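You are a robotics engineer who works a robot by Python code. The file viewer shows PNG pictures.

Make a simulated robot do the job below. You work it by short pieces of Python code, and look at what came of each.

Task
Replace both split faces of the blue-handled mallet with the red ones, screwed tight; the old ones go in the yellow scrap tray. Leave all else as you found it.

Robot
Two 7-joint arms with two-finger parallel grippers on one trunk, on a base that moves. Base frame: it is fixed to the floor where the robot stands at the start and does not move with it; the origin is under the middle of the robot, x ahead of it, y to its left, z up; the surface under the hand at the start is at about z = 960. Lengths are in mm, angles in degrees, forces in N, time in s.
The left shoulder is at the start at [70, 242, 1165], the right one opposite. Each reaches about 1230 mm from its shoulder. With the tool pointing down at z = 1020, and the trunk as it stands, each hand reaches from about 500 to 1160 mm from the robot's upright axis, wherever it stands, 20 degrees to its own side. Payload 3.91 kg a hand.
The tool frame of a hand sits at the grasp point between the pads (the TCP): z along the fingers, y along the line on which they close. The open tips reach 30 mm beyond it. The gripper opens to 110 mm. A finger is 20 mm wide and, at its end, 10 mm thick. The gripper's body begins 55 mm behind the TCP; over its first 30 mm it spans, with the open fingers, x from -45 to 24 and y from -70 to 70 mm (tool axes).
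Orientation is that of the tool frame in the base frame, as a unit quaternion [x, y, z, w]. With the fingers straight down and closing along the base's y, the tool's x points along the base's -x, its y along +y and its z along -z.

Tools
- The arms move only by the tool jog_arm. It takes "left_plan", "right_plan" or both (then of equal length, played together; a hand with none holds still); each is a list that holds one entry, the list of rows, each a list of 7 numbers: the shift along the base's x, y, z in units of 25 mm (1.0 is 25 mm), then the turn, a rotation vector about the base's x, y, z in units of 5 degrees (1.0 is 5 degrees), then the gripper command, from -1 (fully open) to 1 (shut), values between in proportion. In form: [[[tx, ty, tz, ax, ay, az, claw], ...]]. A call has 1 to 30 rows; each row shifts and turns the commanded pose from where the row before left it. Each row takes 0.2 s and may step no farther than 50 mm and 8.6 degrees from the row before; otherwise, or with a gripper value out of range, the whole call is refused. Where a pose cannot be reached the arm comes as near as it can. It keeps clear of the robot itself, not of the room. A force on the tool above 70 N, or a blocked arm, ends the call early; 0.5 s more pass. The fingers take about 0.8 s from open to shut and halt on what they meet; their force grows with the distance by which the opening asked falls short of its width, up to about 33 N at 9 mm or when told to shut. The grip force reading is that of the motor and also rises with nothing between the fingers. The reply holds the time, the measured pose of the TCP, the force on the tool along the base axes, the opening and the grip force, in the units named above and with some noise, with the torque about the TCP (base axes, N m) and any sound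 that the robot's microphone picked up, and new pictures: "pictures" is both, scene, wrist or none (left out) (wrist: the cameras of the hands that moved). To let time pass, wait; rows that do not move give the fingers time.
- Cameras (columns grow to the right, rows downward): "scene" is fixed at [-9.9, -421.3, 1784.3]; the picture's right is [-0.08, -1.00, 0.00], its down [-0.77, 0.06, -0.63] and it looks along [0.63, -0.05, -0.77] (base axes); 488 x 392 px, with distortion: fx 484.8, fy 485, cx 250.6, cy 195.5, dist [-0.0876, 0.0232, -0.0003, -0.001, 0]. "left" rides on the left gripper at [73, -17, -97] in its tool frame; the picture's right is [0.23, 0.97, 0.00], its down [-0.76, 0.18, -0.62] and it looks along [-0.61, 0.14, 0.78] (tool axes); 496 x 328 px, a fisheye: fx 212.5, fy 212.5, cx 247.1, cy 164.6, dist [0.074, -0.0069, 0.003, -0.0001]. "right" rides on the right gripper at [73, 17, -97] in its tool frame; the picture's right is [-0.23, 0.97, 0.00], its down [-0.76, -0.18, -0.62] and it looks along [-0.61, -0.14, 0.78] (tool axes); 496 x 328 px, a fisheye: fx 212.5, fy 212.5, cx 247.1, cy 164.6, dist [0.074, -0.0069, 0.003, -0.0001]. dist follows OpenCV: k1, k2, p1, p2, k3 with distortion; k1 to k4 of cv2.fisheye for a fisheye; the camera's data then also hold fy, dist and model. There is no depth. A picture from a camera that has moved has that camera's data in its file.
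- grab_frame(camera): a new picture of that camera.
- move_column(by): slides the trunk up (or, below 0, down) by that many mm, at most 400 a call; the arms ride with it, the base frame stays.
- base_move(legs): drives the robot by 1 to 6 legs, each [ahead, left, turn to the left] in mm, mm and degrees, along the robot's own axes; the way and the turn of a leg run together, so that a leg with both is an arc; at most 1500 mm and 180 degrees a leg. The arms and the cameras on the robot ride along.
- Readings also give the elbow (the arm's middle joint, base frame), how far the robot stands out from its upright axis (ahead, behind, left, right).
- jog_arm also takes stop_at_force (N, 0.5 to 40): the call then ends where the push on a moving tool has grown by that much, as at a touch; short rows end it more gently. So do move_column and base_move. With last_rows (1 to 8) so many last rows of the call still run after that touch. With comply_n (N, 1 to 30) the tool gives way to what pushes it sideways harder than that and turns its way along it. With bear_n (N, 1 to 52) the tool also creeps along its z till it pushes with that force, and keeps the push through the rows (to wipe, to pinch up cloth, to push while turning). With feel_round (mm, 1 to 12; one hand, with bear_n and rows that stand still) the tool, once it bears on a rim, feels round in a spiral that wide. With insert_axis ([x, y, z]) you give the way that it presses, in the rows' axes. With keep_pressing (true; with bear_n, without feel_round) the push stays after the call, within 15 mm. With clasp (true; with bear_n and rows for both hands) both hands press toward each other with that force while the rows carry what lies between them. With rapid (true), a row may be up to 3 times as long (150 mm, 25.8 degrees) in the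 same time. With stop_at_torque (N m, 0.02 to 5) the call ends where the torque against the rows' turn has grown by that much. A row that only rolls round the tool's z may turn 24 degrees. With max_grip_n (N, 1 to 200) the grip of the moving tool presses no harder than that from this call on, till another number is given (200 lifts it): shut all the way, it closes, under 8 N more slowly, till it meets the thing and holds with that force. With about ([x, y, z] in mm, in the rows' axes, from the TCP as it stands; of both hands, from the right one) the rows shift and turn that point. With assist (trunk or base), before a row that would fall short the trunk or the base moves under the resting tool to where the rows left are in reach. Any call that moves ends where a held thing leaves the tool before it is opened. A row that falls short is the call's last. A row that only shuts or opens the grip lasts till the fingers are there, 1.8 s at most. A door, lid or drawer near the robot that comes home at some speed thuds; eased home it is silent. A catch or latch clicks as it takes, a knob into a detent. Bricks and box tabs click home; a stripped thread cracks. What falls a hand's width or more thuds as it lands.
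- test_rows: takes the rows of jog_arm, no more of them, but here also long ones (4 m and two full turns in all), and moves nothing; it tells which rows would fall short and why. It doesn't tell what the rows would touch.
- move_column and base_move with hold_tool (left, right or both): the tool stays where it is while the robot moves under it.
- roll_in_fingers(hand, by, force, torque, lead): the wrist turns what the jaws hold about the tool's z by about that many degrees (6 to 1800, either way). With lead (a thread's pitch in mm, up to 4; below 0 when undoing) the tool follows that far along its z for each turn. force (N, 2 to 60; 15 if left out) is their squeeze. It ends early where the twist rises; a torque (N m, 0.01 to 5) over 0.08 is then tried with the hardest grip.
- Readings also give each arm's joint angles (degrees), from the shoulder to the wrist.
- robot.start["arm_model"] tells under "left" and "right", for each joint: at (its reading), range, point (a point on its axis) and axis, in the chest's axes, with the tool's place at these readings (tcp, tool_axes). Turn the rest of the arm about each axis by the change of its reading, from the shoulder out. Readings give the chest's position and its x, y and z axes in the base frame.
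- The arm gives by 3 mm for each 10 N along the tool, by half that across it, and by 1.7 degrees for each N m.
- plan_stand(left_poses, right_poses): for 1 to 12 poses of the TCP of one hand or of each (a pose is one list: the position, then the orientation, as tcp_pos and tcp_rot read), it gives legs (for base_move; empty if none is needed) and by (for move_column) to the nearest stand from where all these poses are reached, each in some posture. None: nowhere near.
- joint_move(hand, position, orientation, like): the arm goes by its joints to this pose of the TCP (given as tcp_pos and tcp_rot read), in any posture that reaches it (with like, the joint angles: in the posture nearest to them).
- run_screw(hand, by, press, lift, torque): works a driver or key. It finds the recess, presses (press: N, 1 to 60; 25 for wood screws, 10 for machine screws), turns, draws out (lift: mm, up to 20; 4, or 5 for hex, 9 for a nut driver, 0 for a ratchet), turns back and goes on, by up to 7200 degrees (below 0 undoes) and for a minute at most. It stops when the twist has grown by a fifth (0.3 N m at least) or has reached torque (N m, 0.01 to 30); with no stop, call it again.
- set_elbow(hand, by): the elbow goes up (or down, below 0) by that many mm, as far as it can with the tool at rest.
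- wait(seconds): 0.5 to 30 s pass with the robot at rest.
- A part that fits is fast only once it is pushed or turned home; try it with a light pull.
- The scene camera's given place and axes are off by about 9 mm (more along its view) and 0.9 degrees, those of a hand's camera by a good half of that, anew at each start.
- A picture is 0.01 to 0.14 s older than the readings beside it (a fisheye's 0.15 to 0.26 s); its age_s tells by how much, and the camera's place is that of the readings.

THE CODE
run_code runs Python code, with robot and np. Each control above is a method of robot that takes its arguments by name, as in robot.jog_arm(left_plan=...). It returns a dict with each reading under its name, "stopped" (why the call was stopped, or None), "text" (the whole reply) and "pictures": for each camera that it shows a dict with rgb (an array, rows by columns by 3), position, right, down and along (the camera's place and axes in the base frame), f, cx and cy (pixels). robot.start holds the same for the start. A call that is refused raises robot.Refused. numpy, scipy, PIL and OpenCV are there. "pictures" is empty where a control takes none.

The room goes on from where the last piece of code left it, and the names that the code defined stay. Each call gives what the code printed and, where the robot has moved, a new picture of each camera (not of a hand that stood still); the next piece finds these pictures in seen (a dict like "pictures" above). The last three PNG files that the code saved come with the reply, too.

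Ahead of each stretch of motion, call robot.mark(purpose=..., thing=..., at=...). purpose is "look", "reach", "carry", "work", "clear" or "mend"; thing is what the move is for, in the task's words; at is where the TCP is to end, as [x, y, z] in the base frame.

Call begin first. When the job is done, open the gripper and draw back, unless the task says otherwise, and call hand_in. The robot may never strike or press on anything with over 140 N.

Request:
begin()

```text
The code runs in /workdir/runs/start0.
t: 0.0
left_tcp_pos: [782.0, -133.2, 1186.8]
left_tcp_rot: [0.0, 1.0, 0.0, 0.0]
left_contact_force: [0.5, 0.2, -0.4]
left_moment: [-0.02, 0.0, 0.01]
left_finger_gap: 109.9
left_grip_force: 0.1
left_joint angles: [97.5, 12.2, -76.1, 84.1, -84.4, 105.7, -106.5]
left_elbow: [599.7, 319.6, 1244.5]
right_tcp_pos: [555.1, -694.2, 1192.7]
right_tcp_rot: [0.0, 1.0, 0.001, -0.001]
right_contact_force: [-1.1, -0.2, 0.4]
right_moment: [-0.01, 0.02, 0.02]
right_finger_gap: 110.1
right_grip_force: 0.0
right_joint angles: [39.3, 91.4, -14.8, 105.6, -82.2, 113.0, -163.4]
right_elbow: [96.4, -781.2, 1188.3]
trunk travel left (down, up): [-610.0, 330.0]
robot x, y, heading: [-2.7, 0.6, 0.0]
stands out: [838.0, 270.0, 401.0, 863.0]
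chest position: [9.5, -6.7, 1164.8]
chest axes: [[1.0, 0.0, -0.0083], [0.0, 1.0, 0.0051], [0.0083, -0.0051, 1.0]]
at 0 s; pictures: scene, right, left
```

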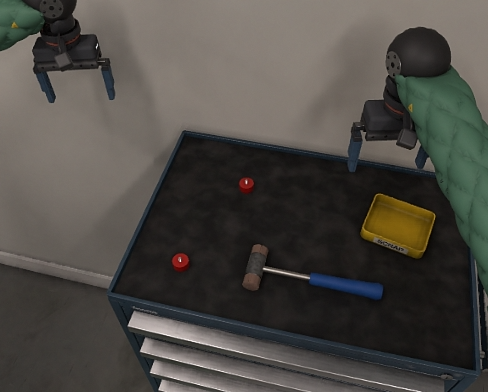

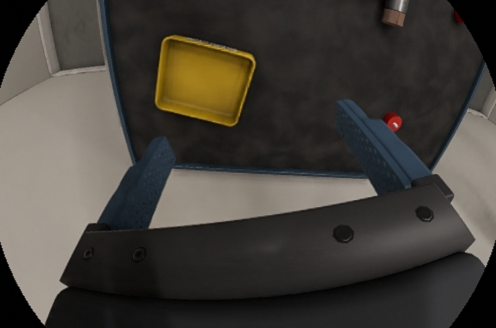

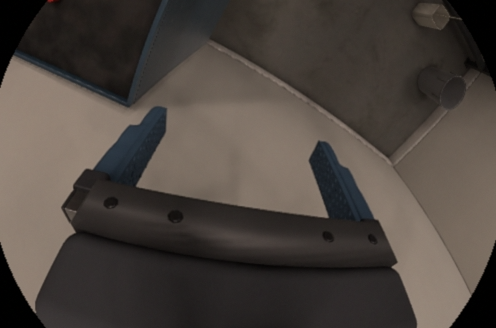

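```python
import numpy as np, cv2
from PIL import Image
print(robot.start.keys())
for k,v in robot.start.items():
    if k not in ('pictures','text'): print(k, v)
P=robot.start['pictures']
for c in P:
    print(c, {k:(v if k!='rgb' else v.shape) for k,v in P[c].items()})
im=P['scene']['rgb']
Image.fromarray(im).resize((488*3,392*3),Image.BICUBIC).save('s0.png')
Image.fromarray(im[225:320,225:400]).resize((175*8,95*8),Image.BICUBIC).save('s1.png')
Image.fromarray(P['right']['rgb']).resize((496*3,328*3),Image.BICUBIC).save('r0.png')
```

```text
dict_keys(['stopped', 'text', 't', 'left_tcp_pos', 'left_tcp_rot', 'left_contact_force', 'left_moment', 'left_finger_gap', 'left_grip_force', 'left_joint angles', 'left_elbow', 'right_tcp_pos', 'right_tcp_rot', 'right_contact_force', 'right_moment', 'right_finger_gap', 'right_grip_force', 'right_joint angles', 'right_elbow', 'trunk travel left (down, up)', 'robot x, y, heading', 'stands out', 'chest position', 'chest axes', 'pictures', 'arm_model'])
stopped None
t 0.0
left_tcp_pos [782.0, -133.2, 1186.8]
left_tcp_rot [0.0, 1.0, 0.0, 0.0]
left_contact_force [0.5, 0.2, -0.4]
left_moment [-0.02, 0.0, 0.01]
left_finger_gap 109.9
left_grip_force 0.1
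left_joint angles [97.5, 12.2, -76.1, 84.1, -84.4, 105.7, -106.5]
left_elbow [599.7, 319.6, 1244.5]
right_tcp_pos [555.1, -694.2, 1192.7]
right_tcp_rot [0.0, 1.0, 0.001, -0.001]
right_contact_force [-1.1, -0.2, 0.4]
right_moment [-0.01, 0.02, 0.02]
right_finger_gap 110.1
right_grip_force 0.0
right_joint angles [39.3, 91.4, -14.8, 105.6, -82.2, 113.0, -163.4]
right_elbow [96.4, -781.2, 1188.3]
trunk travel left (down, up) [-610.0, 330.0]
robot x, y, heading [-2.7, 0.6, 0.0]
stands out [838.0, 270.0, 401.0, 863.0]
chest position [9.5, -6.7, 1164.8]
chest axes [[1.0, 0.0, -0.0083], [0.0, 1.0, 0.0051], [0.0083, -0.0051, 1.0]]
arm_model {'left': {'at': [97.5, 12.2, -76.11, 84.1, -84.45, 105.72, -106.47], 'range': [[-66.0, 170.0], [-23.0, 147.0], [-147.0, 147.0], [2.0, 144.0], [-164.0, 164.0], [-115.0, 115.0], [-172.0, 172.0]], 'point': [[60.3, 161.8, 0.4], [60.3, 248.4, 0.0], [217.4, 282.8, 21.8], [590.1, 327.9, 82.8], [668.1, 192.3, 132.0], [759.2, -120.2, 228.2], [760.1, -120.7, 173.2]], 'axis': [[0.0, -1.0, 0.0051], [-0.1387, 0.0051, 0.9903], [-0.968, -0.212, -0.1345], [0.1849, -0.2395, -0.9531], [-0.2685, 0.9206, -0.2834], [0.9588, 0.2837, 0.0132], [-0.0164, 0.0088, 0.9998]], 'slides': [False, False, False, False, False, False, False], 'tcp': [762.3, -121.9, 38.2], 'tool_axes': [[-0.9999, -0.0002, -0.0164], [0.0, 1.0, -0.0088], [0.0164, -0.0088, -0.9998]]}, 'right': {'at': [39.27, 91.38, -14.77, 105.65, -82.2, 112.96, -163.44], 'range': [[-66.0, 170.0], [-23.0, 147.0], [-147.0, 147.0], [2.0, 144.0], [-164.0, 164.0], [-115.0, 115.0], [-172.0, 172.0]], 'point': [[60.3, -149.9, 2.0], [60.3, -236.6, 2.5], [57.8, -398.7, 6.3], [85.6, -777.3, 30.9], [234.2, -770.6, 99.9], [531.9, -680.4, 235.8], [532.7, -680.9, 180.9]], 'axis': [[0.0, -1.0, 0.0051], [-0.7688, -0.0032, -0.6394],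 [-0.0154, -0.9996, 0.0236], [-0.4221, 0.0279, 0.9061], [0.877, 0.2658, 0.4004], [-0.2848, 0.9585, -0.0125], [0.0142, -0.0088, -0.9999]], 'slides': [False, False, False, False, False, False, False], 'tcp': [534.6, -682.0, 45.9], 'tool_axes': [[-0.9999, 0.0001, -0.0142], [0.0002, 1.0, -0.0088], [0.0142, -0.0088, -0.9999]]}}
scene {'position': array([  -9.9, -421.3, 1784.3]), 'right': array([-0.0778, -0.997 ,  0.    ]), 'down': array([-0.7722,  0.0603, -0.6325]), 'along': array([ 0.6306, -0.0492, -0.7745]), 'f': 484.8, 'cx': 250.6, 'cy': 195.5, 'fy': 485.0, 'dist': array([-0.0876,  0.0232, -0.0003, -0.001 ,  0.    ]), 'model': 'radial', 'age_s': 0.076, 'rgb': (392, 488, 3)}
right {'position': array([ 482.5, -677.6, 1292.1]), 'right': array([2.279e-01, 9.737e-01, 1.000e-04]), 'down': array([ 0.7625, -0.1785,  0.6219]), 'along': array([ 0.6055, -0.1417, -0.7831]), 'f': 212.5, 'cx': 247.1, 'cy': 164.6, 'fy': 212.5, 'dist': array([ 0.074 , -0.0069,  0.003 , -0.0001]), 'model': 'fisheye', 'age_s': 0.179, 'rgb': (328, 496, 3)}
left {'position': array([ 710.2, -150.3, 1284.4]), 'right': array([-0.2274,  0.9738,  0.0014]), 'down': array([0.7615, 0.1769, 0.6235]), 'along': array([ 0.607 ,  0.143 , -0.7817]), 'f': 212.5, 'cx': 247.1, 'cy': 164.6, 'fy': 212.5, 'dist': array([ 0.074 , -0.0069,  0.003 , -0.0001]), 'model': 'fisheye', 'age_s': 0.188, 'rgb': (328, 496, 3)}
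at 0 s; pictures: s0.png, s1.png, r0.png
```

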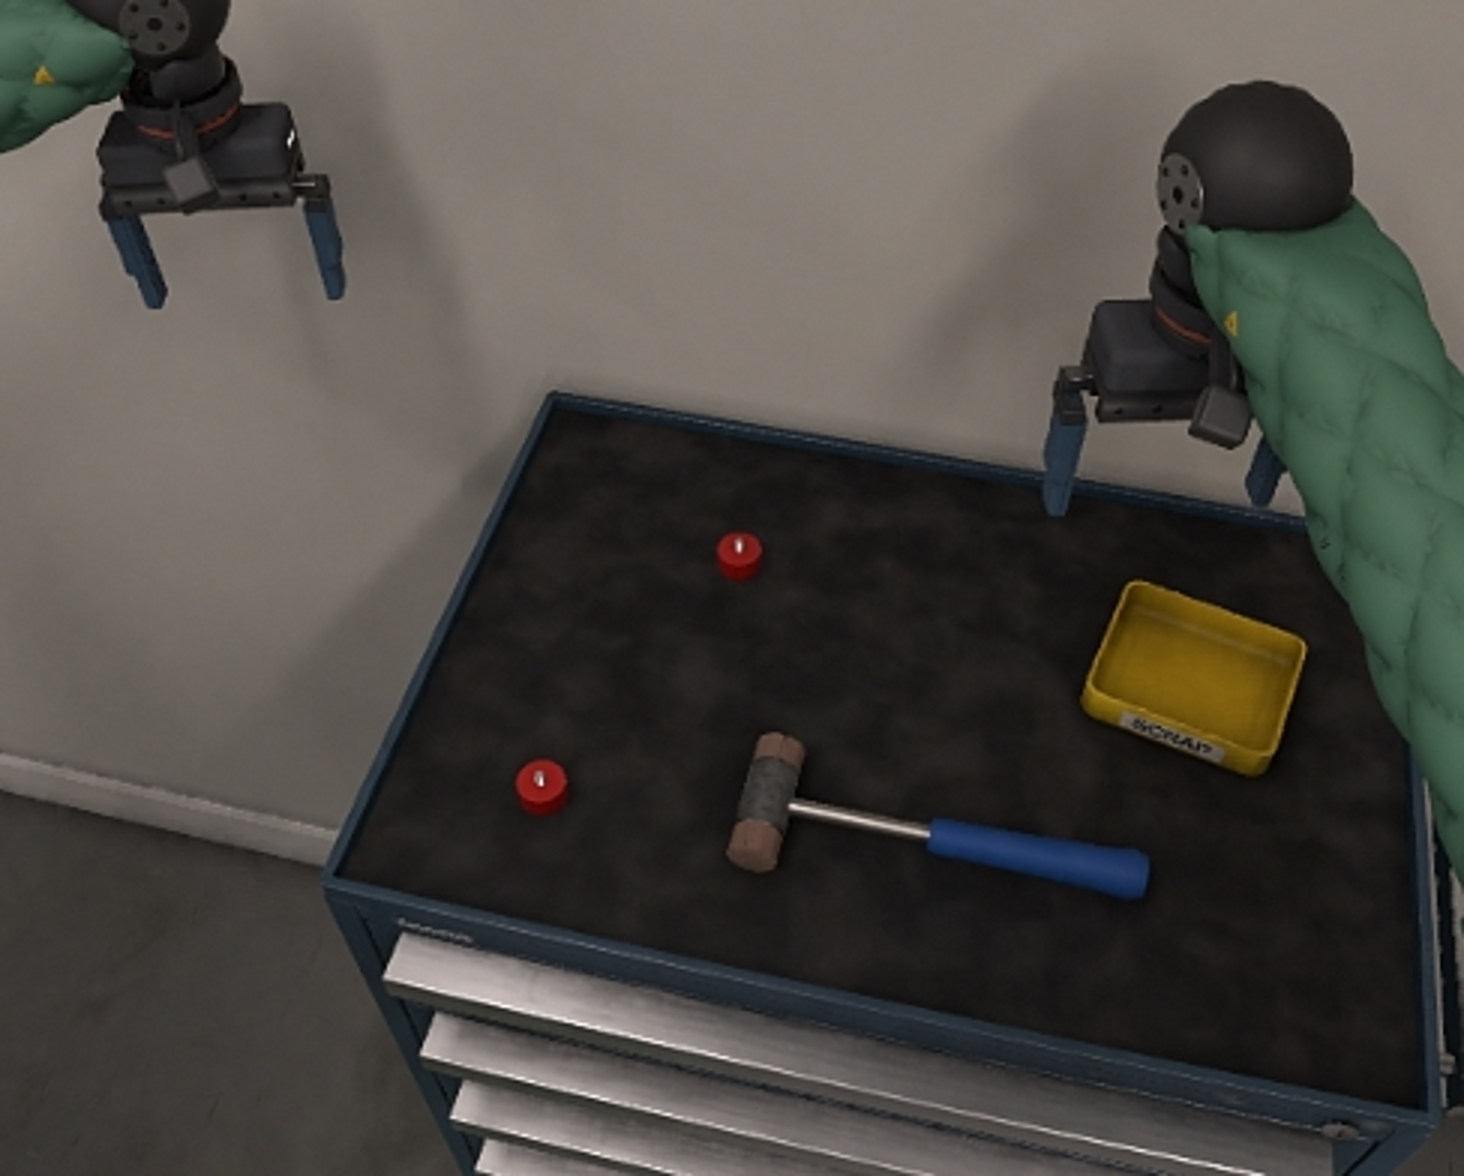

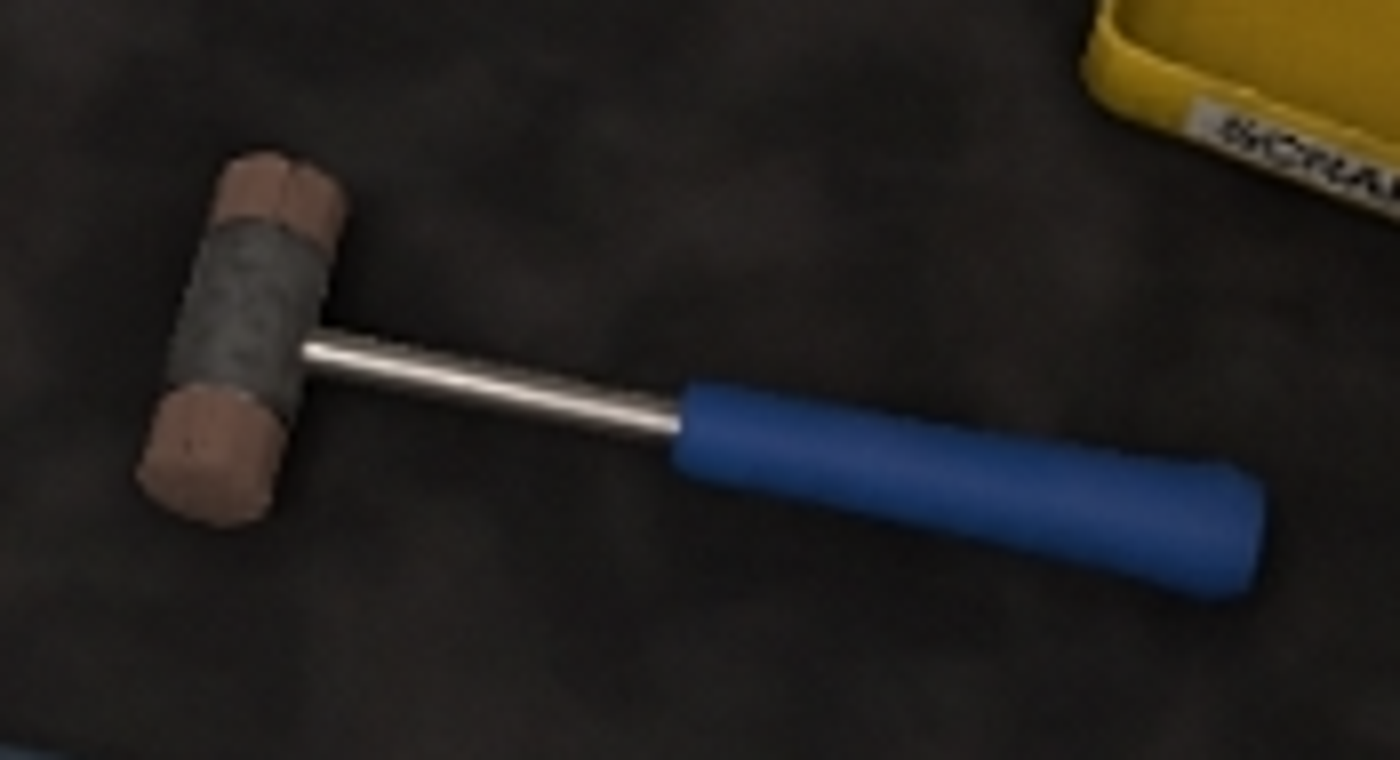

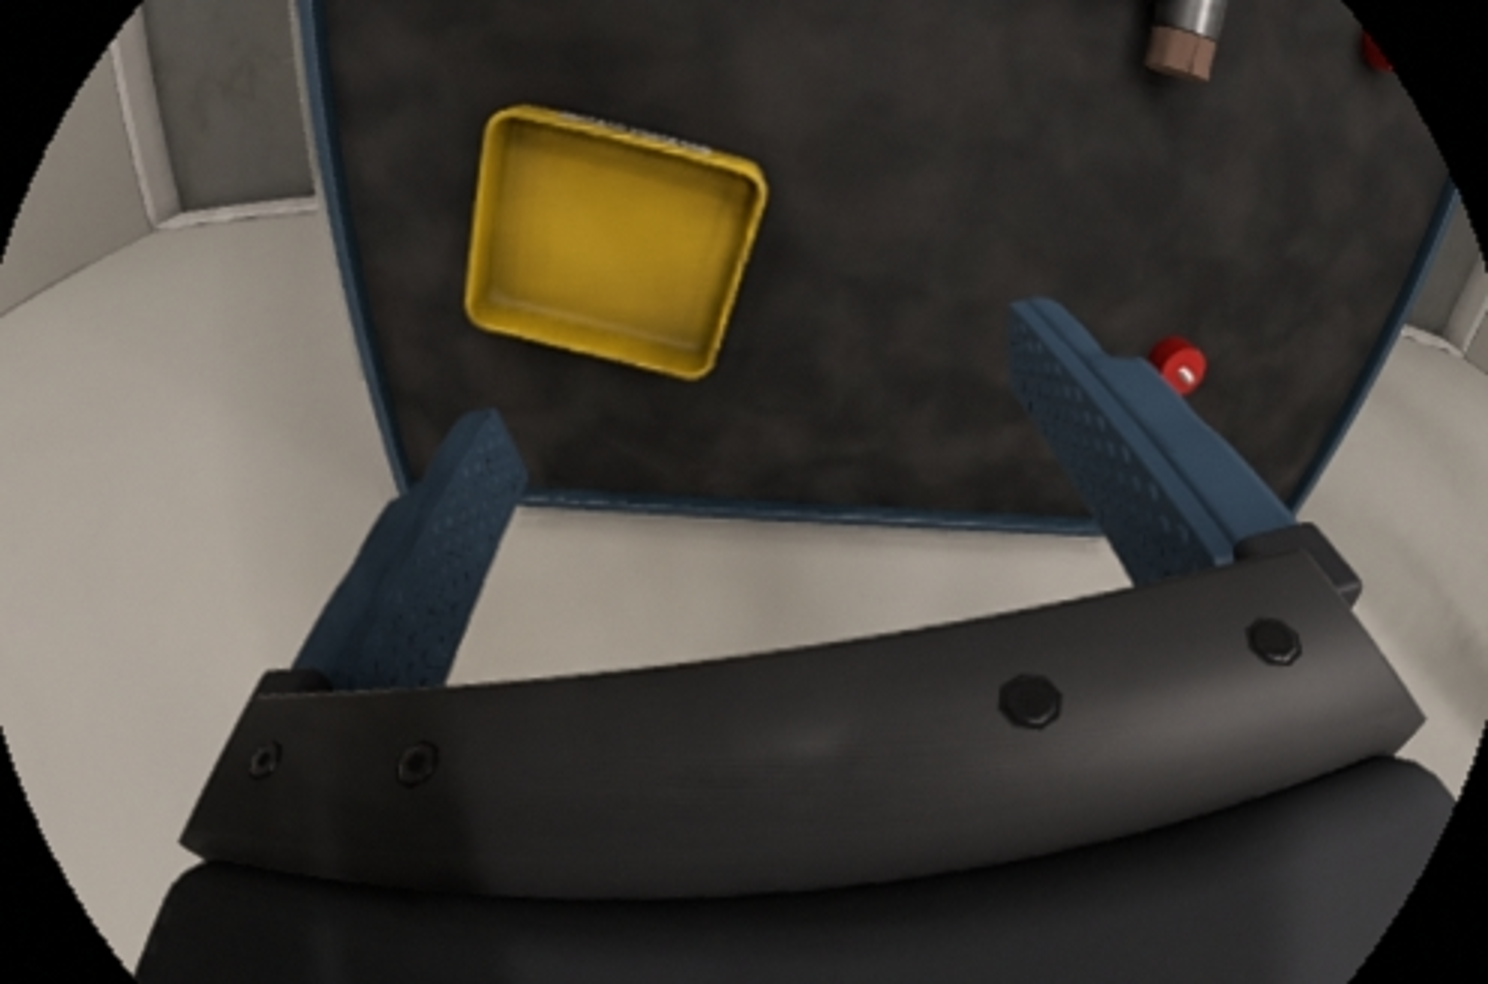

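```python
from scipy.spatial.transform import Rotation as Rot
def Kmat(c): return np.array([[c['f'],0,c['cx']],[0,c['fy'],c['cy']],[0,0,1.]])
def ray(c,u,v):
    p=np.array([[[u,v]]],float)
    if c['model']=='fisheye': n=cv2.fisheye.undistortPoints(p,Kmat(c),np.array(c['dist'],float))[0,0]
    else: n=cv2.undistortPoints(p,Kmat(c),np.array(c['dist'],float))[0,0]
    d=n[0]*np.array(c['right'])+n[1]*np.array(c['down'])+np.array(c['along'])
    return np.array(c['position'],float),d/np.linalg.norm(d)
def onz(c,u,v,z):
    o,d=ray(c,u,v); return o+d*(z-o[2])/d[2]
def proj(c,X):
    X=np.atleast_2d(np.array(X,float))-c['position']
    Pc=np.stack([X@c['right'],X@c['down'],X@c['along']],1)
    if c['model']=='fisheye':
        r=np.hypot(Pc[:,0],Pc[:,1]); th=np.arctan2(r,Pc[:,2]); k=c['dist']
        td=th*(1+k[0]*th**2+k[1]*th**4+k[2]*th**6+k[3]*th**8)
        s=td/np.maximum(r,1e-9)
        return np.stack([c['f']*Pc[:,0]*s+c['cx'],c['fy']*Pc[:,1]*s+c['cy']],1)
    return cv2.projectPoints(Pc.reshape(-1,1,3),np.zeros(3),np.zeros(3),Kmat(c),np.array(c['dist'],float))[0].reshape(-1,2)
def tri(obs):
    A=np.zeros((3,3));b=np.zeros(3);L=[]
    for c,u,v in obs:
        o,d=ray(c,u,v);M=np.eye(3)-np.outer(d,d);A+=M;b+=M@o;L.append((o,M))
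    X=np.linalg.solve(A,b);return X,[np.linalg.norm(M@(X-o)) for o,M in L]
def crop(c,u0,v0,u1,v1,s,name,grid=10,pts=None,gain=1.0):
    im=c['rgb'][v0:v1,u0:u1]
    im=cv2.resize(im,None,fx=s,fy=s,interpolation=cv2.INTER_CUBIC)
    im=np.clip(255*(im/255.)**(1/gain),0,255).astype(np.uint8).copy()
    if grid:
        for u in range((u0//grid+1)*grid,u1,grid):
            x=int((u-u0+.5)*s);cv2.line(im,(x,0),(x,8),(0,255,0),1);cv2.putText(im,str(u),(x-12,20),0,.4,(0,255,0),1)
        for v in range((v0//grid+1)*grid,v1,grid):
            y=int((v-v0+.5)*s);cv2.line(im,(0,y),(8,y),(0,255,0),1);cv2.putText(im,str(v),(10,y+4),0,.4,(0,255,0),1)
    if pts is not None:
        for p in pts: cv2.circle(im,(int(round((p[0]-u0+.5)*s)),int(round((p[1]-v0+.5)*s))),1,(0,255,255),-1)
    Image.fromarray(im).save(name)
S=P['scene'];R0=P['right'];L0=P['left']
np.set_printoptions(precision=1,suppress=True)
f=lambda a,b:((a-1)/3,(b-1)/3)
print('red far',tri([(S,*f(739,541)),(R0,*f(1187,378))]))
print('tray corners')
for s_,r_ in [((1135,583),(712,372)),((1305,648),(470,318)),((1268,752),(497,112)),((1087,690),(762,172))]:
    print(tri([(S,*f(*s_)),(R0,*f(*r_))]))
print('cab corner far-left', tri([(S,*f(552,395)),(L0,130,104)]))
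for n,p,z in [('redfar',(739,556),975),('rednear',(541,787),975),('headc',(768,795),978),('facefar',(781,742),978),('facenear',(751,850),978),('shaft0',(792,805),978),('grip0',(932,835),978),('gripend',(1147,873),978),('c1',(552,395),970),('c2',(328,878),970),('c3',(1436,1114),970)]:
    print(n,onz(S,*f(*p),z))
crop(S,160,165,290,300,8,'a.png',gain=1.4)
crop(R0,360,0,480,150,8,'b.png',gain=1.4)
```

```text
red far (array([ 675.8, -463.9, 1002.6]), [np.float64(4.460299450301263), np.float64(4.4602994503013615)])
tray corners
(array([ 623. , -735. ,  994.4]), [np.float64(9.158419073370148), np.float64(9.158419073370071)])
(array([ 578.5, -866.1,  953.7]), [np.float64(1.3346250931785875), np.float64(1.3346250931789139)])
(array([ 475.5, -795.5,  984.4]), [np.float64(3.4507646735293886), np.float64(3.4507646735294895)])
(array([ 533.7, -684.7,  990. ]), [np.float64(4.4406989996768225), np.float64(4.440698999676658)])
cab corner far-left (array([ 881.4, -323.4,  954.8]), [np.float64(1.720901539979011), np.float64(1.7209015399788241)])
redfar [ 679.5 -465.   975. ]
rednear [ 493.4 -322.9  975. ]
headc [ 474.4 -468.9  978. ]
facefar [ 514.1 -480.8  978. ]
facenear [ 435.4 -454.9  978. ]
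shaft0 [ 465.8 -483.6  978. ]
grip0 [ 436.9 -569.6  978. ]
gripend [ 398.8 -699.4  978. ]
c1 [ 867.2 -326.   970. ]
c2 [ 439.4 -189.2  970. ]
c3 [ 235.4 -832.4  970. ]
at 0 s; pictures: a.png, b.png
```

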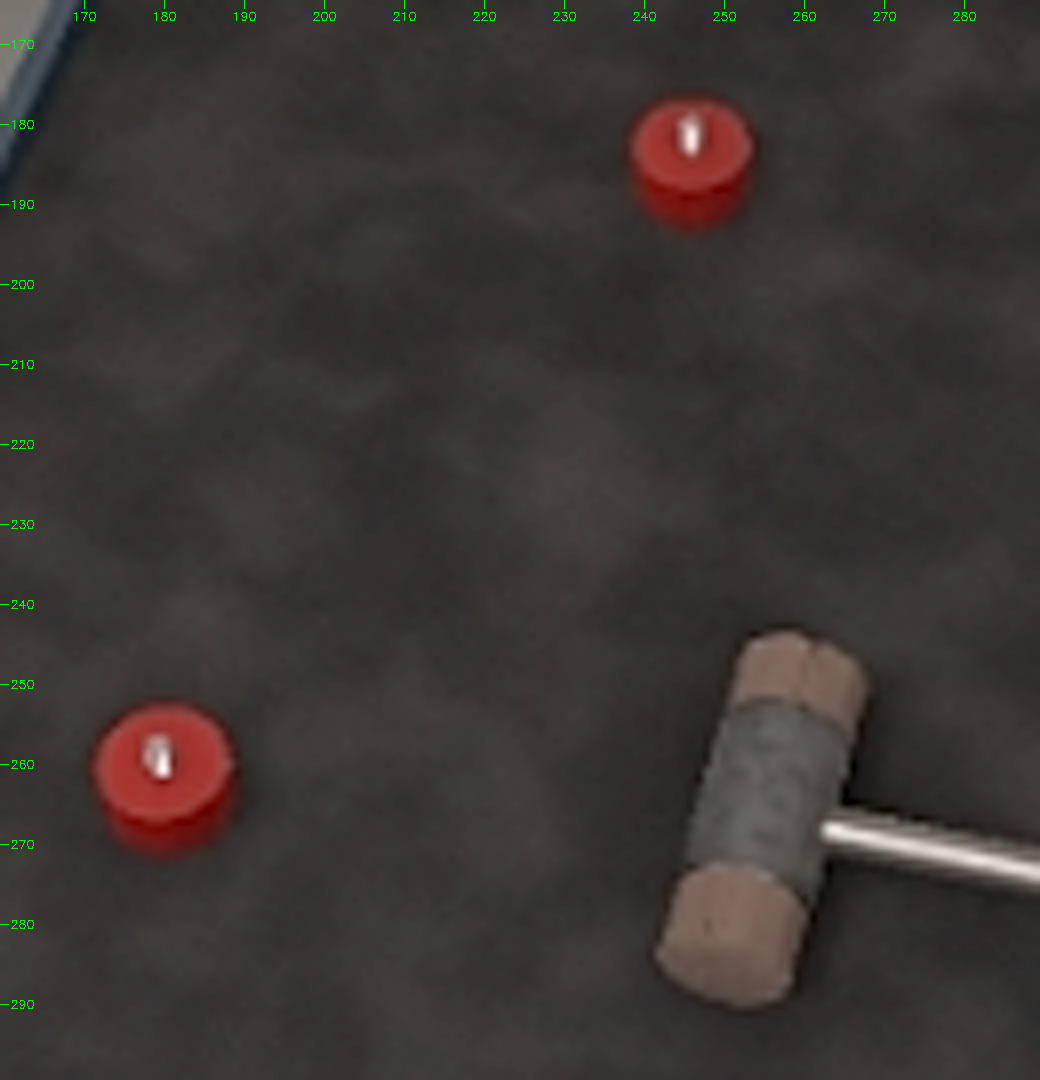

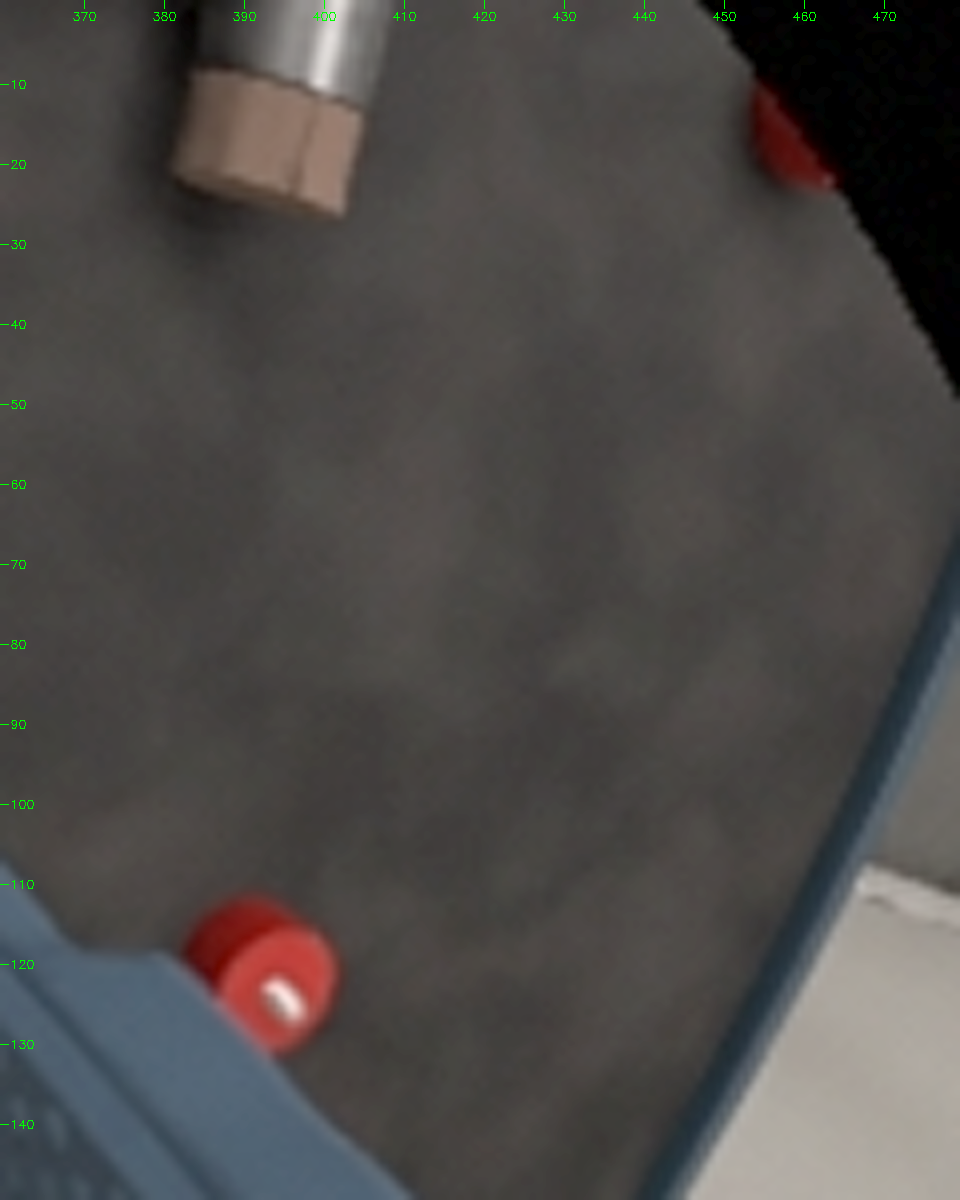

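```python
from scipy.optimize import least_squares
AM=robot.start['arm_model']
ST=dict(robot.start)
def upd(r):
    global ST
    for k,v in r.items():
        if k not in('pictures',): ST[k]=v
    return r
def fk(h,q,st=None,allp=False):
    st=st or ST
    m=AM[h];Rm=np.eye(3);t=np.zeros(3);pts=[]
    for i in range(7):
        a=np.array(m['axis'][i]);a=a/np.linalg.norm(a);p=np.array(m['point'][i])
        pts.append(Rm@p+t)
        Ri=Rot.from_rotvec(a*np.radians(q[i]-m['at'][i])).as_matrix()
        t=Rm@(p-Ri@p)+t;Rm=Rm@Ri
    C=np.array(st['chest axes']).T;c=np.array(st['chest position'])
    pos=C@(Rm@np.array(m['tcp'])+t)+c;ori=C@Rm@np.array(m['tool_axes']).T
    if allp: return pos,ori,[C@p+c for p in pts]
    return pos,ori
for h in('left','right'):
    p,o,pts=fk(h,ST[h+'_joint angles'],allp=True);print(p,o.round(2).tolist(),pts[3],pts[5])
def ik(h,pos,ori,q0,ez=None):
    rg=np.array(AM[h]['range']);q0=np.clip(q0,rg[:,0]+.1,rg[:,1]-.1)
    def res(q):
        p,o,pts=fk(h,q,allp=True)
        r=[(p-pos),np.degrees(Rot.from_matrix(o@ori.T).as_rotvec())*5,(q-q0)*0.01]
        if ez is not None: r.append([(pts[3][2]-ez)*0.02])
        return np.concatenate(r)
    s=least_squares(res,q0,bounds=(rg[:,0],rg[:,1]));p,o,pts=fk(h,s.x,allp=True)
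    return s.x,np.linalg.norm(s.fun[:6]),pts[3]
def az(a): return np.array([np.cos(np.radians(a)),np.sin(np.radians(a)),0])
def frame(x,z):
    z=np.array(z,float);z/=np.linalg.norm(z);x=np.array(x,float);x=x-z*(x@z);x/=np.linalg.norm(x)
    return np.stack([x,np.cross(z,x),z],1)
DN=np.array([0,0,-1.]);UP=-DN
def pose(h): return np.array(ST[h+'_tcp_pos'],float),Rot.from_quat(ST[h+'_tcp_rot']).as_matrix()
q=np.array(ST['left_joint angles'])
for n,p,o in [('pick',[460,-512,992],frame(az(-107.5),DN)),
              ('A',[520,-520,1090],frame(az(-170),az(-80))),('mid',[520,-520,1090],frame(UP,az(-80))),('B',[520,-520,1090],frame(az(10),az(-80))),
              ('red',[493,-323,995],frame(az(-107),DN)),('hand',[520,-420,1130],frame(UP,az(-100)))]:
    q,e,el=ik('left',np.array(p,float),o,q,1200);print('L',n,q,round(e,1),el)
q=np.array(ST['right_joint angles'])
for n,p,o in [('work',[560,-520,1140],frame(az(180),DN)),('work90',[560,-520,1140],frame(az(90),DN)),('work0',[560,-520,1140],frame(az(0),DN)),('above',[560,-520,1220],frame(az(0),DN)),('tray',[560,-770,1000],frame(az(0),DN)),('hand',[512,-468,1130],frame(az(-10),az(80)))]:
    q,e,el=ik('right',np.array(p,float),o,q,1200);print('R',n,q,round(e,1),el)
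# room: floor/wall corner seen by the right camera
print(onz(R0,52,76,0),onz(R0,105,70,0),onz(R0,38,10,0))
print(onz(L0,210,45,0),onz(L0,392,166,0),onz(L0,475,72,0))
```

```text
[ 772.  -128.9 1196.1] [[-1.0, 0.0, 0.01], [0.0, 1.0, -0.0], [-0.01, -0.0, -1.0]] [ 600.3  320.8 1244.4] [ 770.6 -128.  1386.2]
[ 544.3 -689.4 1202.9] [[-1.0, 0.0, 0.01], [0.0, 1.0, -0.0], [-0.01, -0.0, -1.0]] [  95.2 -784.2 1191.2] [ 543.3 -688.8 1392.9]
L pick [ 92.4 -23.  -90.   81.6 -87.7  87.9  -2.9] 13.4 [ 552.7   -3.8 1186.2]
L A [  64.2   -6.9  -77.6  101.8 -164.    28.8  -43. ] 0.4 [552.6 140.4 940.7]
L mid [  64.2   -6.9  -77.6  101.8 -164.    28.8   47. ] 0.4 [552.6 140.3 940.7]
L B [  64.2   -6.9  -77.6  101.8 -164.    28.8  137. ] 0.4 [552.6 140.3 940.7]
L red [ 152.4  -23.  -135.9  109.9 -164.   -30.3  107.8] 77.4 [ 319.3    6.6 1585.5]
L hand [ 95.    5.7 -98.5 107.1 -81.8  -9.1  -5.7] 0.0 [ 610.1  258.4 1207.1]
R work [  85.5   84.1  -65.5  119.9  -80.1  107.5 -142.8] 0.0 [ 160.2 -777.7 1173.8]
R work90 [103.   84.6 -84.1 119.9 -79.3 105.6 -53.1] 0.0 [ 154.8 -778.1 1189. ]
R work0 [110.8  84.6 -92.4 119.9 -78.9 104.8  36.7] 0.0 [ 152.8 -778.1 1195.4]
R above [105.8  81.4 -78.3 116.2 -74.9 113.2  38.1] 0.0 [ 179.9 -772.6 1204.5]
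R tray [ 67.1  95.4 -66.5 101.  -87.8  90.3   6. ] 0.0 [  59.6 -784.9 1185.9]
R hand [ 70.8 102.1 -78.  120.5   4.3  61.4  -8.9] 0.0 [  -1.  -779.7 1198.4]
[  343.  -2120.2     0. ] [  495.  -1640.2     0. ] [ -119.3 -1969.8     0. ]
[ 906.8 -319.4    0. ] [1431.6 1342.8    0. ] [ 386.2 1628.6    0. ]
at 0 s; pictures: none, as the robot has not moved
```

```python
def Rz(a): return Rot.from_euler('z',a,degrees=True).as_matrix()
def longrows(p0,o0,wps,g=-1):
    rows=[]
    for p,o in wps:
        p=np.array(p,float)
        rv=np.degrees(Rot.from_matrix(o@o0.T).as_rotvec())
        rows.append([*((p-p0)/25),*(rv/5),g]);p0,o0=p,o
    return [[float(x) for x in r] for r in rows]
for hd in (0,-20,-35):
    T=Rz(-hd)
    for al in (-125,-90):
        w=[([460,-512,1080],frame(az(-107.5),DN)),([460,-512,992],frame(az(-107.5),DN)),([460,-512,1040],frame(az(-107.5),DN)),
           ([540,-500,1090],frame(az(al+90),az(al))),([540,-500,1090],frame(UP,az(al))),([540,-500,1090],frame(az(al-90),az(al))),
           ([460,-512,1040],frame(az(-107.5),DN)),([493,-323,1040],frame(az(-107),DN)),([493,-323,995],frame(az(-107),DN)),([540,-420,1130],frame(UP,az(-115)))]
        w=[(T@np.array(p,float),T@o) for p,o in w]
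        r=robot.test_rows(left_plan=[longrows(*pose('left'),w)])
        print(hd,al,r['text'] if isinstance(r,dict) else r)
print(r.keys())
```

```text
0 -125 left hand would fall short: row 1, 2, 3, 7 (row 1: joint 2 at its end (1 is at the shoulder); short by 13.0 mm and 1.0 degrees; another posture of the arm reaches the last pose; with assist the robot looks for a place from which the rows are in reach)
0 -90 left hand would fall short: row 1, 2, 3, 7 (row 1: joint 2 at its end (1 is at the shoulder); short by 13.0 mm and 1.0 degrees; another posture of the arm reaches the last pose; with assist the robot looks for a place from which the rows are in reach)
-20 -125 every row is in reach
-20 -90 every row is in reach
-35 -125 every row is in reach
-35 -90 every row is in reach
dict_keys(['stopped', 'text', 'every row is in reach', 'pictures'])
at 0 s; pictures: scene
```

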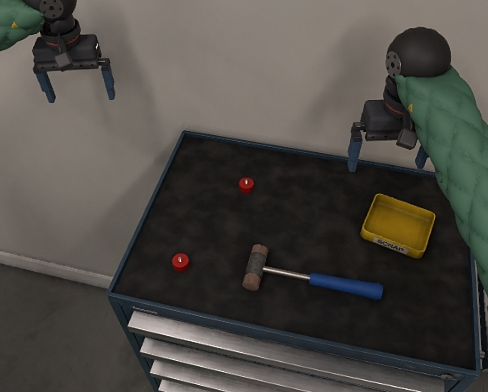

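```python
ST0=dict(ST)
for hd,col in ((-28,0),):
    ST['chest axes']=(Rz(hd)@np.array(ST0['chest axes']).T).T.tolist()
    ST['chest position']=(Rz(hd)@np.array(ST0['chest position'])+[0,0,col]).tolist()
    q=np.array(ST['left_joint angles']); al=-125
    for n,p,o in [('start',*pose('left')),('pick',[460,-512,992],frame(az(-107.5),DN)),
              ('A',[540,-500,1090],frame(az(al-90),az(al))),('mid',[540,-500,1090],frame(UP,az(al))),('B',[540,-500,1090],frame(az(al+90),az(al))),
              ('pick',[460,-512,992],frame(az(-107.5),DN)),('red',[493,-323,995],frame(az(-107),DN)),('hand',[540,-420,1130],frame(UP,az(-125))),('red2',[680,-465,995],frame(az(-107),DN))]:
        q,e,el=ik('left',np.array(p,float),o,q,1230);print('L',n,q,round(e,1),el)
    q=np.array(ST['right_joint angles'])
    for n,p,o in [('start',*pose('right')),('work',[560,-520,1140],frame(az(180),DN)),('work90',[560,-520,1140],frame(az(90),DN)),('work0',[560,-520,1140],frame(az(0),DN)),('above',[560,-520,1220],frame(az(0),DN)),('tray',[560,-770,1000],frame(az(0),DN)),('hand',[512,-468,1130],frame(az(-35),az(55))),('hand2',[512,-468,1130],frame(az(145),az(55)))]:
        q,e,el=ik('right',np.array(p,float),o,q,1200);print('R',n,q,round(e,1),el)
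ST=dict(ST0)
```

```text
L start [ 98.4  48.3 -78.2 101.7 -80.5 106.5 -96.7] 0.0 [ 690.4  336.4 1229.6]
L pick [ 97.1   5.9 -95.9  96.4 -83.5  84.1  10.3] 0.0 [ 659.1  -55.2 1229.1]
L A [  98.7   26.4 -109.2  102.3 -141.8  -28.2  -37. ] 0.0 [ 711.3  132.5 1229. ]
L mid [  99.4   26.2 -110.   102.3 -140.3  -28.6   51.9] 0.0 [ 710.5  131.  1234.4]
L B [  99.4   26.2 -110.1  102.3 -140.3  -28.6  141.8] 0.0 [ 710.5  130.9 1234.6]
L pick [ 147.8  -23.  -147.   103.3 -164.   -32.7  126.8] 68.6 [ 321.1 -157.4 1563.4]
L red [ 160.1  -21.2 -147.   125.  -164.   -21.5  124.9] 99.1 [ 249.4 -101.6 1622.4]
L hand [  99.2   36.  -105.2  111.  -151.2  -25.9   62.3] 0.0 [ 711.8  222.2 1229.4]
L red2 [ 97.7  15.9 -98.8  84.6 -81.9  84.1 -11.3] 0.0 [ 692.7   33.3 1231.1]
R start [  92.5   49.5  -69.9   90.5  -87.9  112.1 -166.3] 0.0 [  97.4 -767.7 1194.5]
R work [  93.6   45.2  -76.6  105.4  -83.2  104.7 -146.6] 0.0 [ 137.3 -754.2 1199.4]
R work90 [ 93.7  45.2 -76.8 105.4 -83.1 104.5 -56.7] 0.0 [ 136.9 -754.2 1200.3]
R work0 [ 93.7  45.2 -76.8 105.4 -83.1 104.5  33.4] 0.0 [ 137.  -754.2 1200.4]
R above [ 92.8  41.9 -66.6 101.9 -82.2 114.2  34.1] 0.0 [ 163.8 -743.3 1200.9]
R tray [ 95.8  53.8 -96.   87.1 -86.5  88.9   5.1] 0.0 [  59.5 -777.  1197.1]
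R hand [  98.4   67.  -104.1  119.1   11.4   32.   -13.6] 0.0 [ -65.3 -788.8 1192.4]
R hand2 [ 102.8   66.5 -109.4  119.1   15.4   32.5  162.8] 0.0 [ -63.2 -787.8 1208.6]
at 0 s; pictures: none, as the robot has not moved
```

```python
from scipy.spatial.transform import Slerp
def show(r,hs=('left','right')):
    upd(r);print('t',r.get('t'),'stopped',r.get('stopped'))
    for h in hs:
        if h+'_tcp_pos' in r:
            p,o=pose(h)
            print(h,p,'x',np.round(o[:,0],3).tolist(),'z',np.round(o[:,2],3).tolist(),'F',r[h+'_contact_force'],'M',r[h+'_moment'],'gap',r[h+'_finger_gap'],'gf',r[h+'_grip_force'],'q',r[h+'_joint angles'],'el',r[h+'_elbow'])
    known=('left_','right_','t:','trunk travel','robot x','stands out','chest')
    for l in r['text'].split('\n'):
        if not l.startswith(known) or 'mean' in l: print('  |',l)
    return r
robot.mark(purpose='reach',thing='blue-handled mallet',at=[460,-512,992])
r=robot.base_move(legs=[[0,0,-25]],hold_tool='right')
show(r);print(r['text'])
```

```text
t 13.1 stopped None
left [ 654.3 -450.3 1186.3] x [-0.908, 0.42, 0.002] z [-0.002, 0.002, -1.0] F [0.7, 0.0, 0.5] M [-0.01, -0.02, 0.01] gap 109.9 gf 0.0 q [97.6, 12.1, -76.0, 84.3, -84.5, 106.0, -106.1] el [680.2, 34.1, 1243.6]
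right [ 553.6 -695.3 1192.4] x [-1.0, -0.0, 0.006] z [-0.006, 0.008, -1.0] F [0.5, -0.2, -0.3] M [-0.03, 0.01, 0.0] gap 110.1 gf 0.1 q [89.2, 53.7, -63.7, 94.4, -88.6, 115.3, -164.1] el [100.7, -773.6, 1175.2]
t: 13.1
left_tcp_pos: [654.3, -450.3, 1186.3]
left_tcp_rot: [0.215, 0.977, 0.001, -0.001]
left_contact_force: [0.7, 0.0, 0.5]
left_moment: [-0.01, -0.02, 0.01]
left_finger_gap: 109.9
left_grip_force: 0.0
left_joint angles: [97.6, 12.1, -76.0, 84.3, -84.5, 106.0, -106.1]
left_elbow: [680.2, 34.1, 1243.6]
right_tcp_pos: [553.6, -695.3, 1192.4]
right_tcp_rot: [0.0, 1.0, 0.004, -0.003]
right_contact_force: [0.5, -0.2, -0.3]
right_moment: [-0.03, 0.01, 0.0]
right_finger_gap: 110.1
right_grip_force: 0.1
right_joint angles: [89.2, 53.7, -63.7, 94.4, -88.6, 115.3, -164.1]
right_elbow: [100.7, -773.6, 1175.2]
trunk travel left (down, up): [-610.0, 330.0]
robot x, y, heading: [-0.8, 2.8, -25.0]
stands out: [863.0, 270.0, 402.0, 758.0]
chest position: [10.0, -8.7, 1163.8]
chest axes: [[0.9067, -0.4217, -0.0108], [0.4218, 0.9067, 0.0035], [0.0083, -0.0077, 0.9999]]
at 13 s; pictures: scene, left
```

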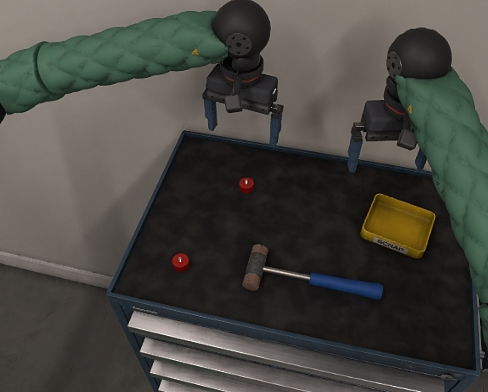

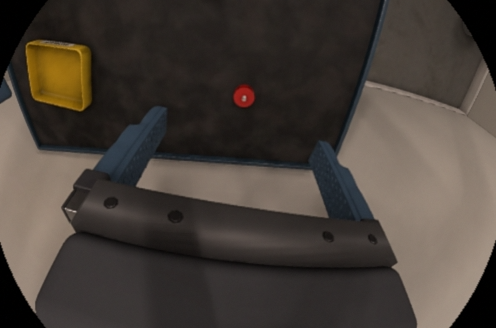

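```python
L1=seen['left'];S1=seen['scene']
R1=robot.grab_frame(camera='right')['pictures']['right']
crop(L1,224,77,264,117,20,'a.png',grid=5,gain=1.3)
crop(R1,370,100,410,140,20,'b.png',grid=5,gain=1.3)
crop(S1,226,165,266,205,20,'c.png',grid=5,gain=1.3)
```

```text
at 13 s; pictures: a.png, b.png, c.png
```

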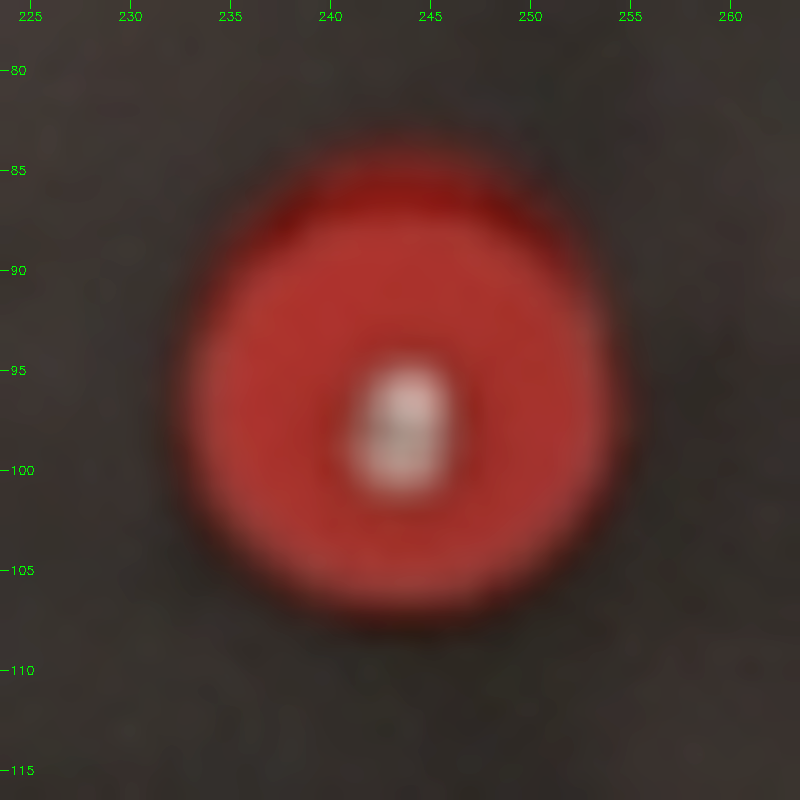

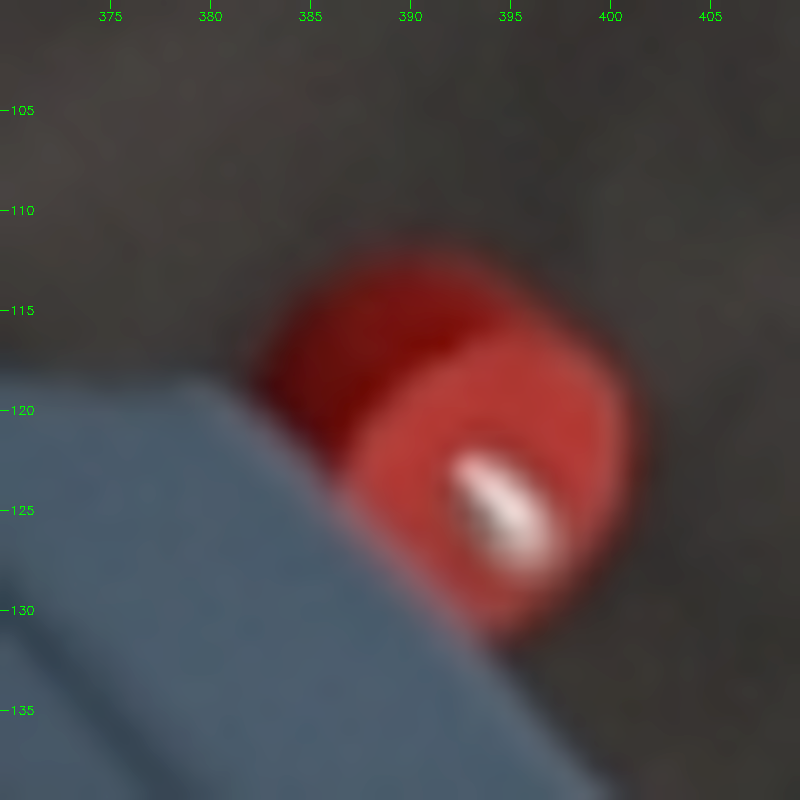

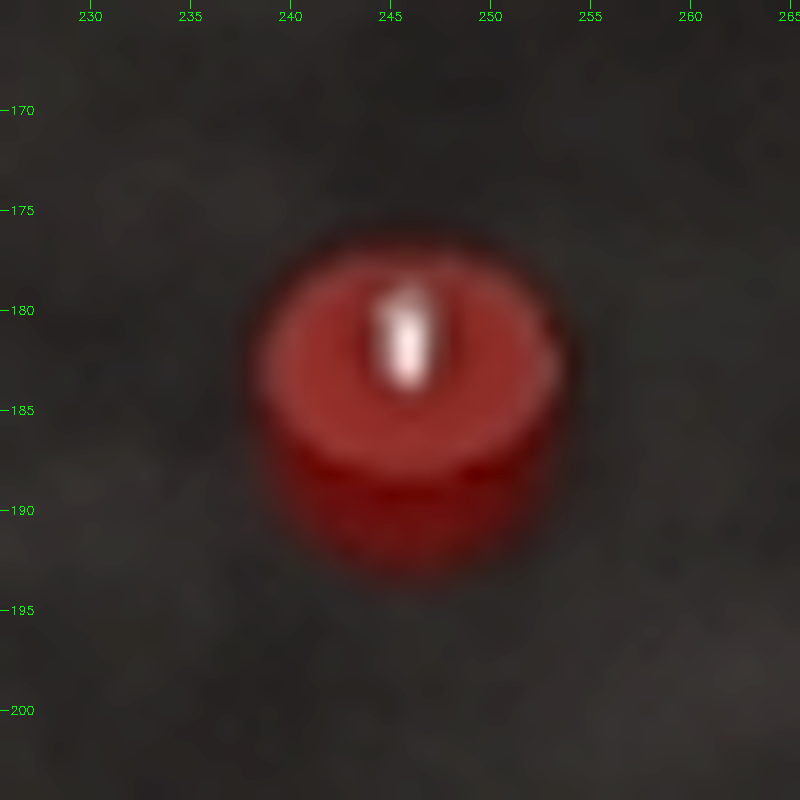

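```python
oL=(L1,243.7,97.0);oR=(R1,393.6,124.0);oS=(S1,246,182.6)
for o in ([oL,oR],[oL,oS],[oR,oS],[oL,oR,oS]): print(tri(o))
for o in (oL,oR,oS): print(onz(*o,978))
print('dia',np.linalg.norm(onz(L1,232.8,97,978)-onz(L1,254.6,97,978)),np.linalg.norm(onz(S1,238.3,182.6,978)-onz(S1,253.8,182.6,978)))
def gcmd(gap): return float(np.clip(1-2*gap/110.,-1,1))
G={'left':-1.,'right':-1.}
def curve(p0,o0,wps,blend=0.5,N=400):
    # polyline through the waypoints (position + orientation), corners rounded
    ps=[np.array(p0,float)]+[np.array(w[0],float) for w in wps]
    os_=[o0]+[w[1] for w in wps]
    d=[max(np.linalg.norm(ps[i+1]-ps[i])/50,np.degrees(Rot.from_matrix(os_[i+1]@os_[i].T).magnitude())/8.6,1e-3) for i in range(len(wps))]
    s=np.concatenate([[0],np.cumsum(d)]);u=np.linspace(0,s[-1],N)
    Pp=np.stack([np.interp(u,s,[p[k] for p in ps]) for k in range(3)],1)
    Q=Slerp(s,Rot.from_matrix(np.array(os_)))(np.clip(u,0,s[-1])).as_quat()
    for i in range(1,N):
        if Q[i]@Q[i-1]<0: Q[i]*=-1
    if len(wps)>1 and blend>0:
        w=max(1,int(blend*min(min(d),4)/s[-1]*N));P2=Pp.copy();Q2=Q.copy()
        for i in range(N):
            k=min(w,i,N-1-i);P2[i]=Pp[i-k:i+k+1].mean(0);Q2[i]=Q[i-k:i+k+1].mean(0)
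        Pp,Q=P2,Q2/np.linalg.norm(Q2,axis=1)[:,None]
    return Pp,Q,s[-1]
def prof(n):
    r=min(3,max(1,n//3));v=np.array([min(1,(i+1)/(r+1),(n-i)/(r+1)) for i in range(n)]);return np.concatenate([[0],np.cumsum(v)/v.sum()])
def nrows(L,speed):
    n=1
    while np.diff(prof(n)).max()*L>speed: n+=1
    return n
def mkrows(h,wps,g=None,n=None,speed=0.85,blend=0.5,start=None,gspan=(0,1)):
    p0,o0=start or pose(h);Pp,Q,L=curve(p0,o0,wps,blend)
    n=n or nrows(L,speed);u=prof(n)*(len(Pp)-1);idx=np.arange(len(Pp))
    P_=np.stack([np.interp(u,idx,Pp[:,k]) for k in range(3)],1)
    R_=Rot.from_quat(np.stack([np.interp(u,idx,Q[:,k]) for k in range(4)],1))
    g0=G[h];g=g0 if g is None else g;rows=[]
    for i in range(n):
        a=np.clip(((i+1)/n-gspan[0])/(gspan[1]-gspan[0]),0,1)
        rows.append([float(x) for x in [*((P_[i+1]-P_[i])/25),*(np.degrees((R_[i+1]*R_[i].inv()).as_rotvec())/5),g0+(g-g0)*a]])
    return rows
def jog(left=None,right=None,**kw):
    a={}
    if left and right:
        n=max(len(left),len(right))
        left=left+[[0]*6+[left[-1][6]]]*(n-len(left));right=right+[[0]*6+[right[-1][6]]]*(n-len(right))
    if left: a['left_plan']=[left]
    if right: a['right_plan']=[right]
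    r=robot.jog_arm(**a,**kw)
    if left: G['left']=left[-1][6]
    if right: G['right']=right[-1][6]
    return show(r)
def test(left=None,right=None):
    a={}
    if left: a['left_plan']=[left]
    if right: a['right_plan']=[right]
    r=robot.test_rows(**a);print('test:',r['text']);return r['every row is in reach']
OP=frame(az(-107.5),DN)
rows=mkrows('left',[([458,-515,1075],OP)],g=gcmd(50))
print(len(rows),np.array(rows)[:,:3].sum(0)*25);test(rows)
```

```text
(array([ 682.5, -460.4,  995.8]), [np.float64(2.144876458232559), np.float64(2.144876458232562)])
(array([ 696.6, -465.1,  962.9]), [np.float64(0.9909043087198771), np.float64(0.990904308719982)])
(array([ 674.3, -463.6,  996.2]), [np.float64(4.731867346558563), np.float64(4.7318673465585)])
(array([ 681.2, -461.6,  991.1]), [np.float64(4.887559611719658), np.float64(3.947282504563133), np.float64(7.2634523800524615)])
[ 691.1 -462.8  978. ]
[ 692.1 -447.1  978. ]
[ 683.8 -465.3  978. ]
dia 32.91587957116821 34.02599714433729
17 [-196.3  -64.7 -111.3]
test: every row is in reach
at 13 s; pictures: scene
```

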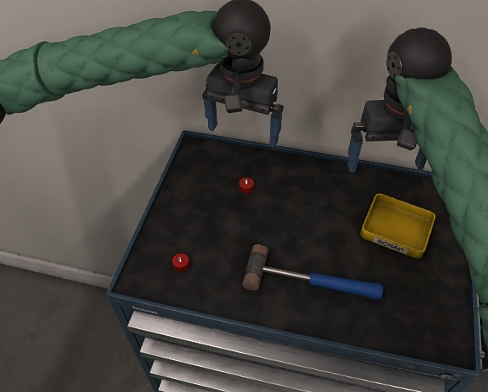

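```python
robot.mark(purpose='reach',thing='blue-handled mallet',at=[458,-515,992])
r=jog(left=rows,pictures='both')
L2=r['pictures']['left'];S2=r['pictures']['scene']
L2=robot.grab_frame(camera='left')['pictures']['left']
crop(L2,0,0,496,328,3,'a.png',grid=20,gain=1.3)
```

```text
t 17.5 stopped None
left [ 456.  -515.5 1076.6] x [-0.309, -0.951, -0.004] z [-0.001, 0.004, -1.0] F [0.5, 0.0, 0.2] M [0.0, -0.02, 0.05] gap 49.6 gf 0.1 q [102.2, 2.6, -91.0, 95.0, -78.3, 88.6, 9.2] el [642.1, -45.7, 1281.0]
right [ 553.3 -695.5 1192.5] x [-1.0, -0.0, 0.004] z [-0.004, 0.008, -1.0] F [0.0, -0.3, -1.0] M [-0.01, 0.01, 0.0] gap 110.1 gf 0.1 q [89.2, 53.6, -63.8, 94.4, -88.7, 115.3, -164.0] el [103.0, -773.3, 1175.0]
  | left joints allow a turn about the tool's z of: [180.0, -190.0]
at 18 s; pictures: scene, left, a.png
```

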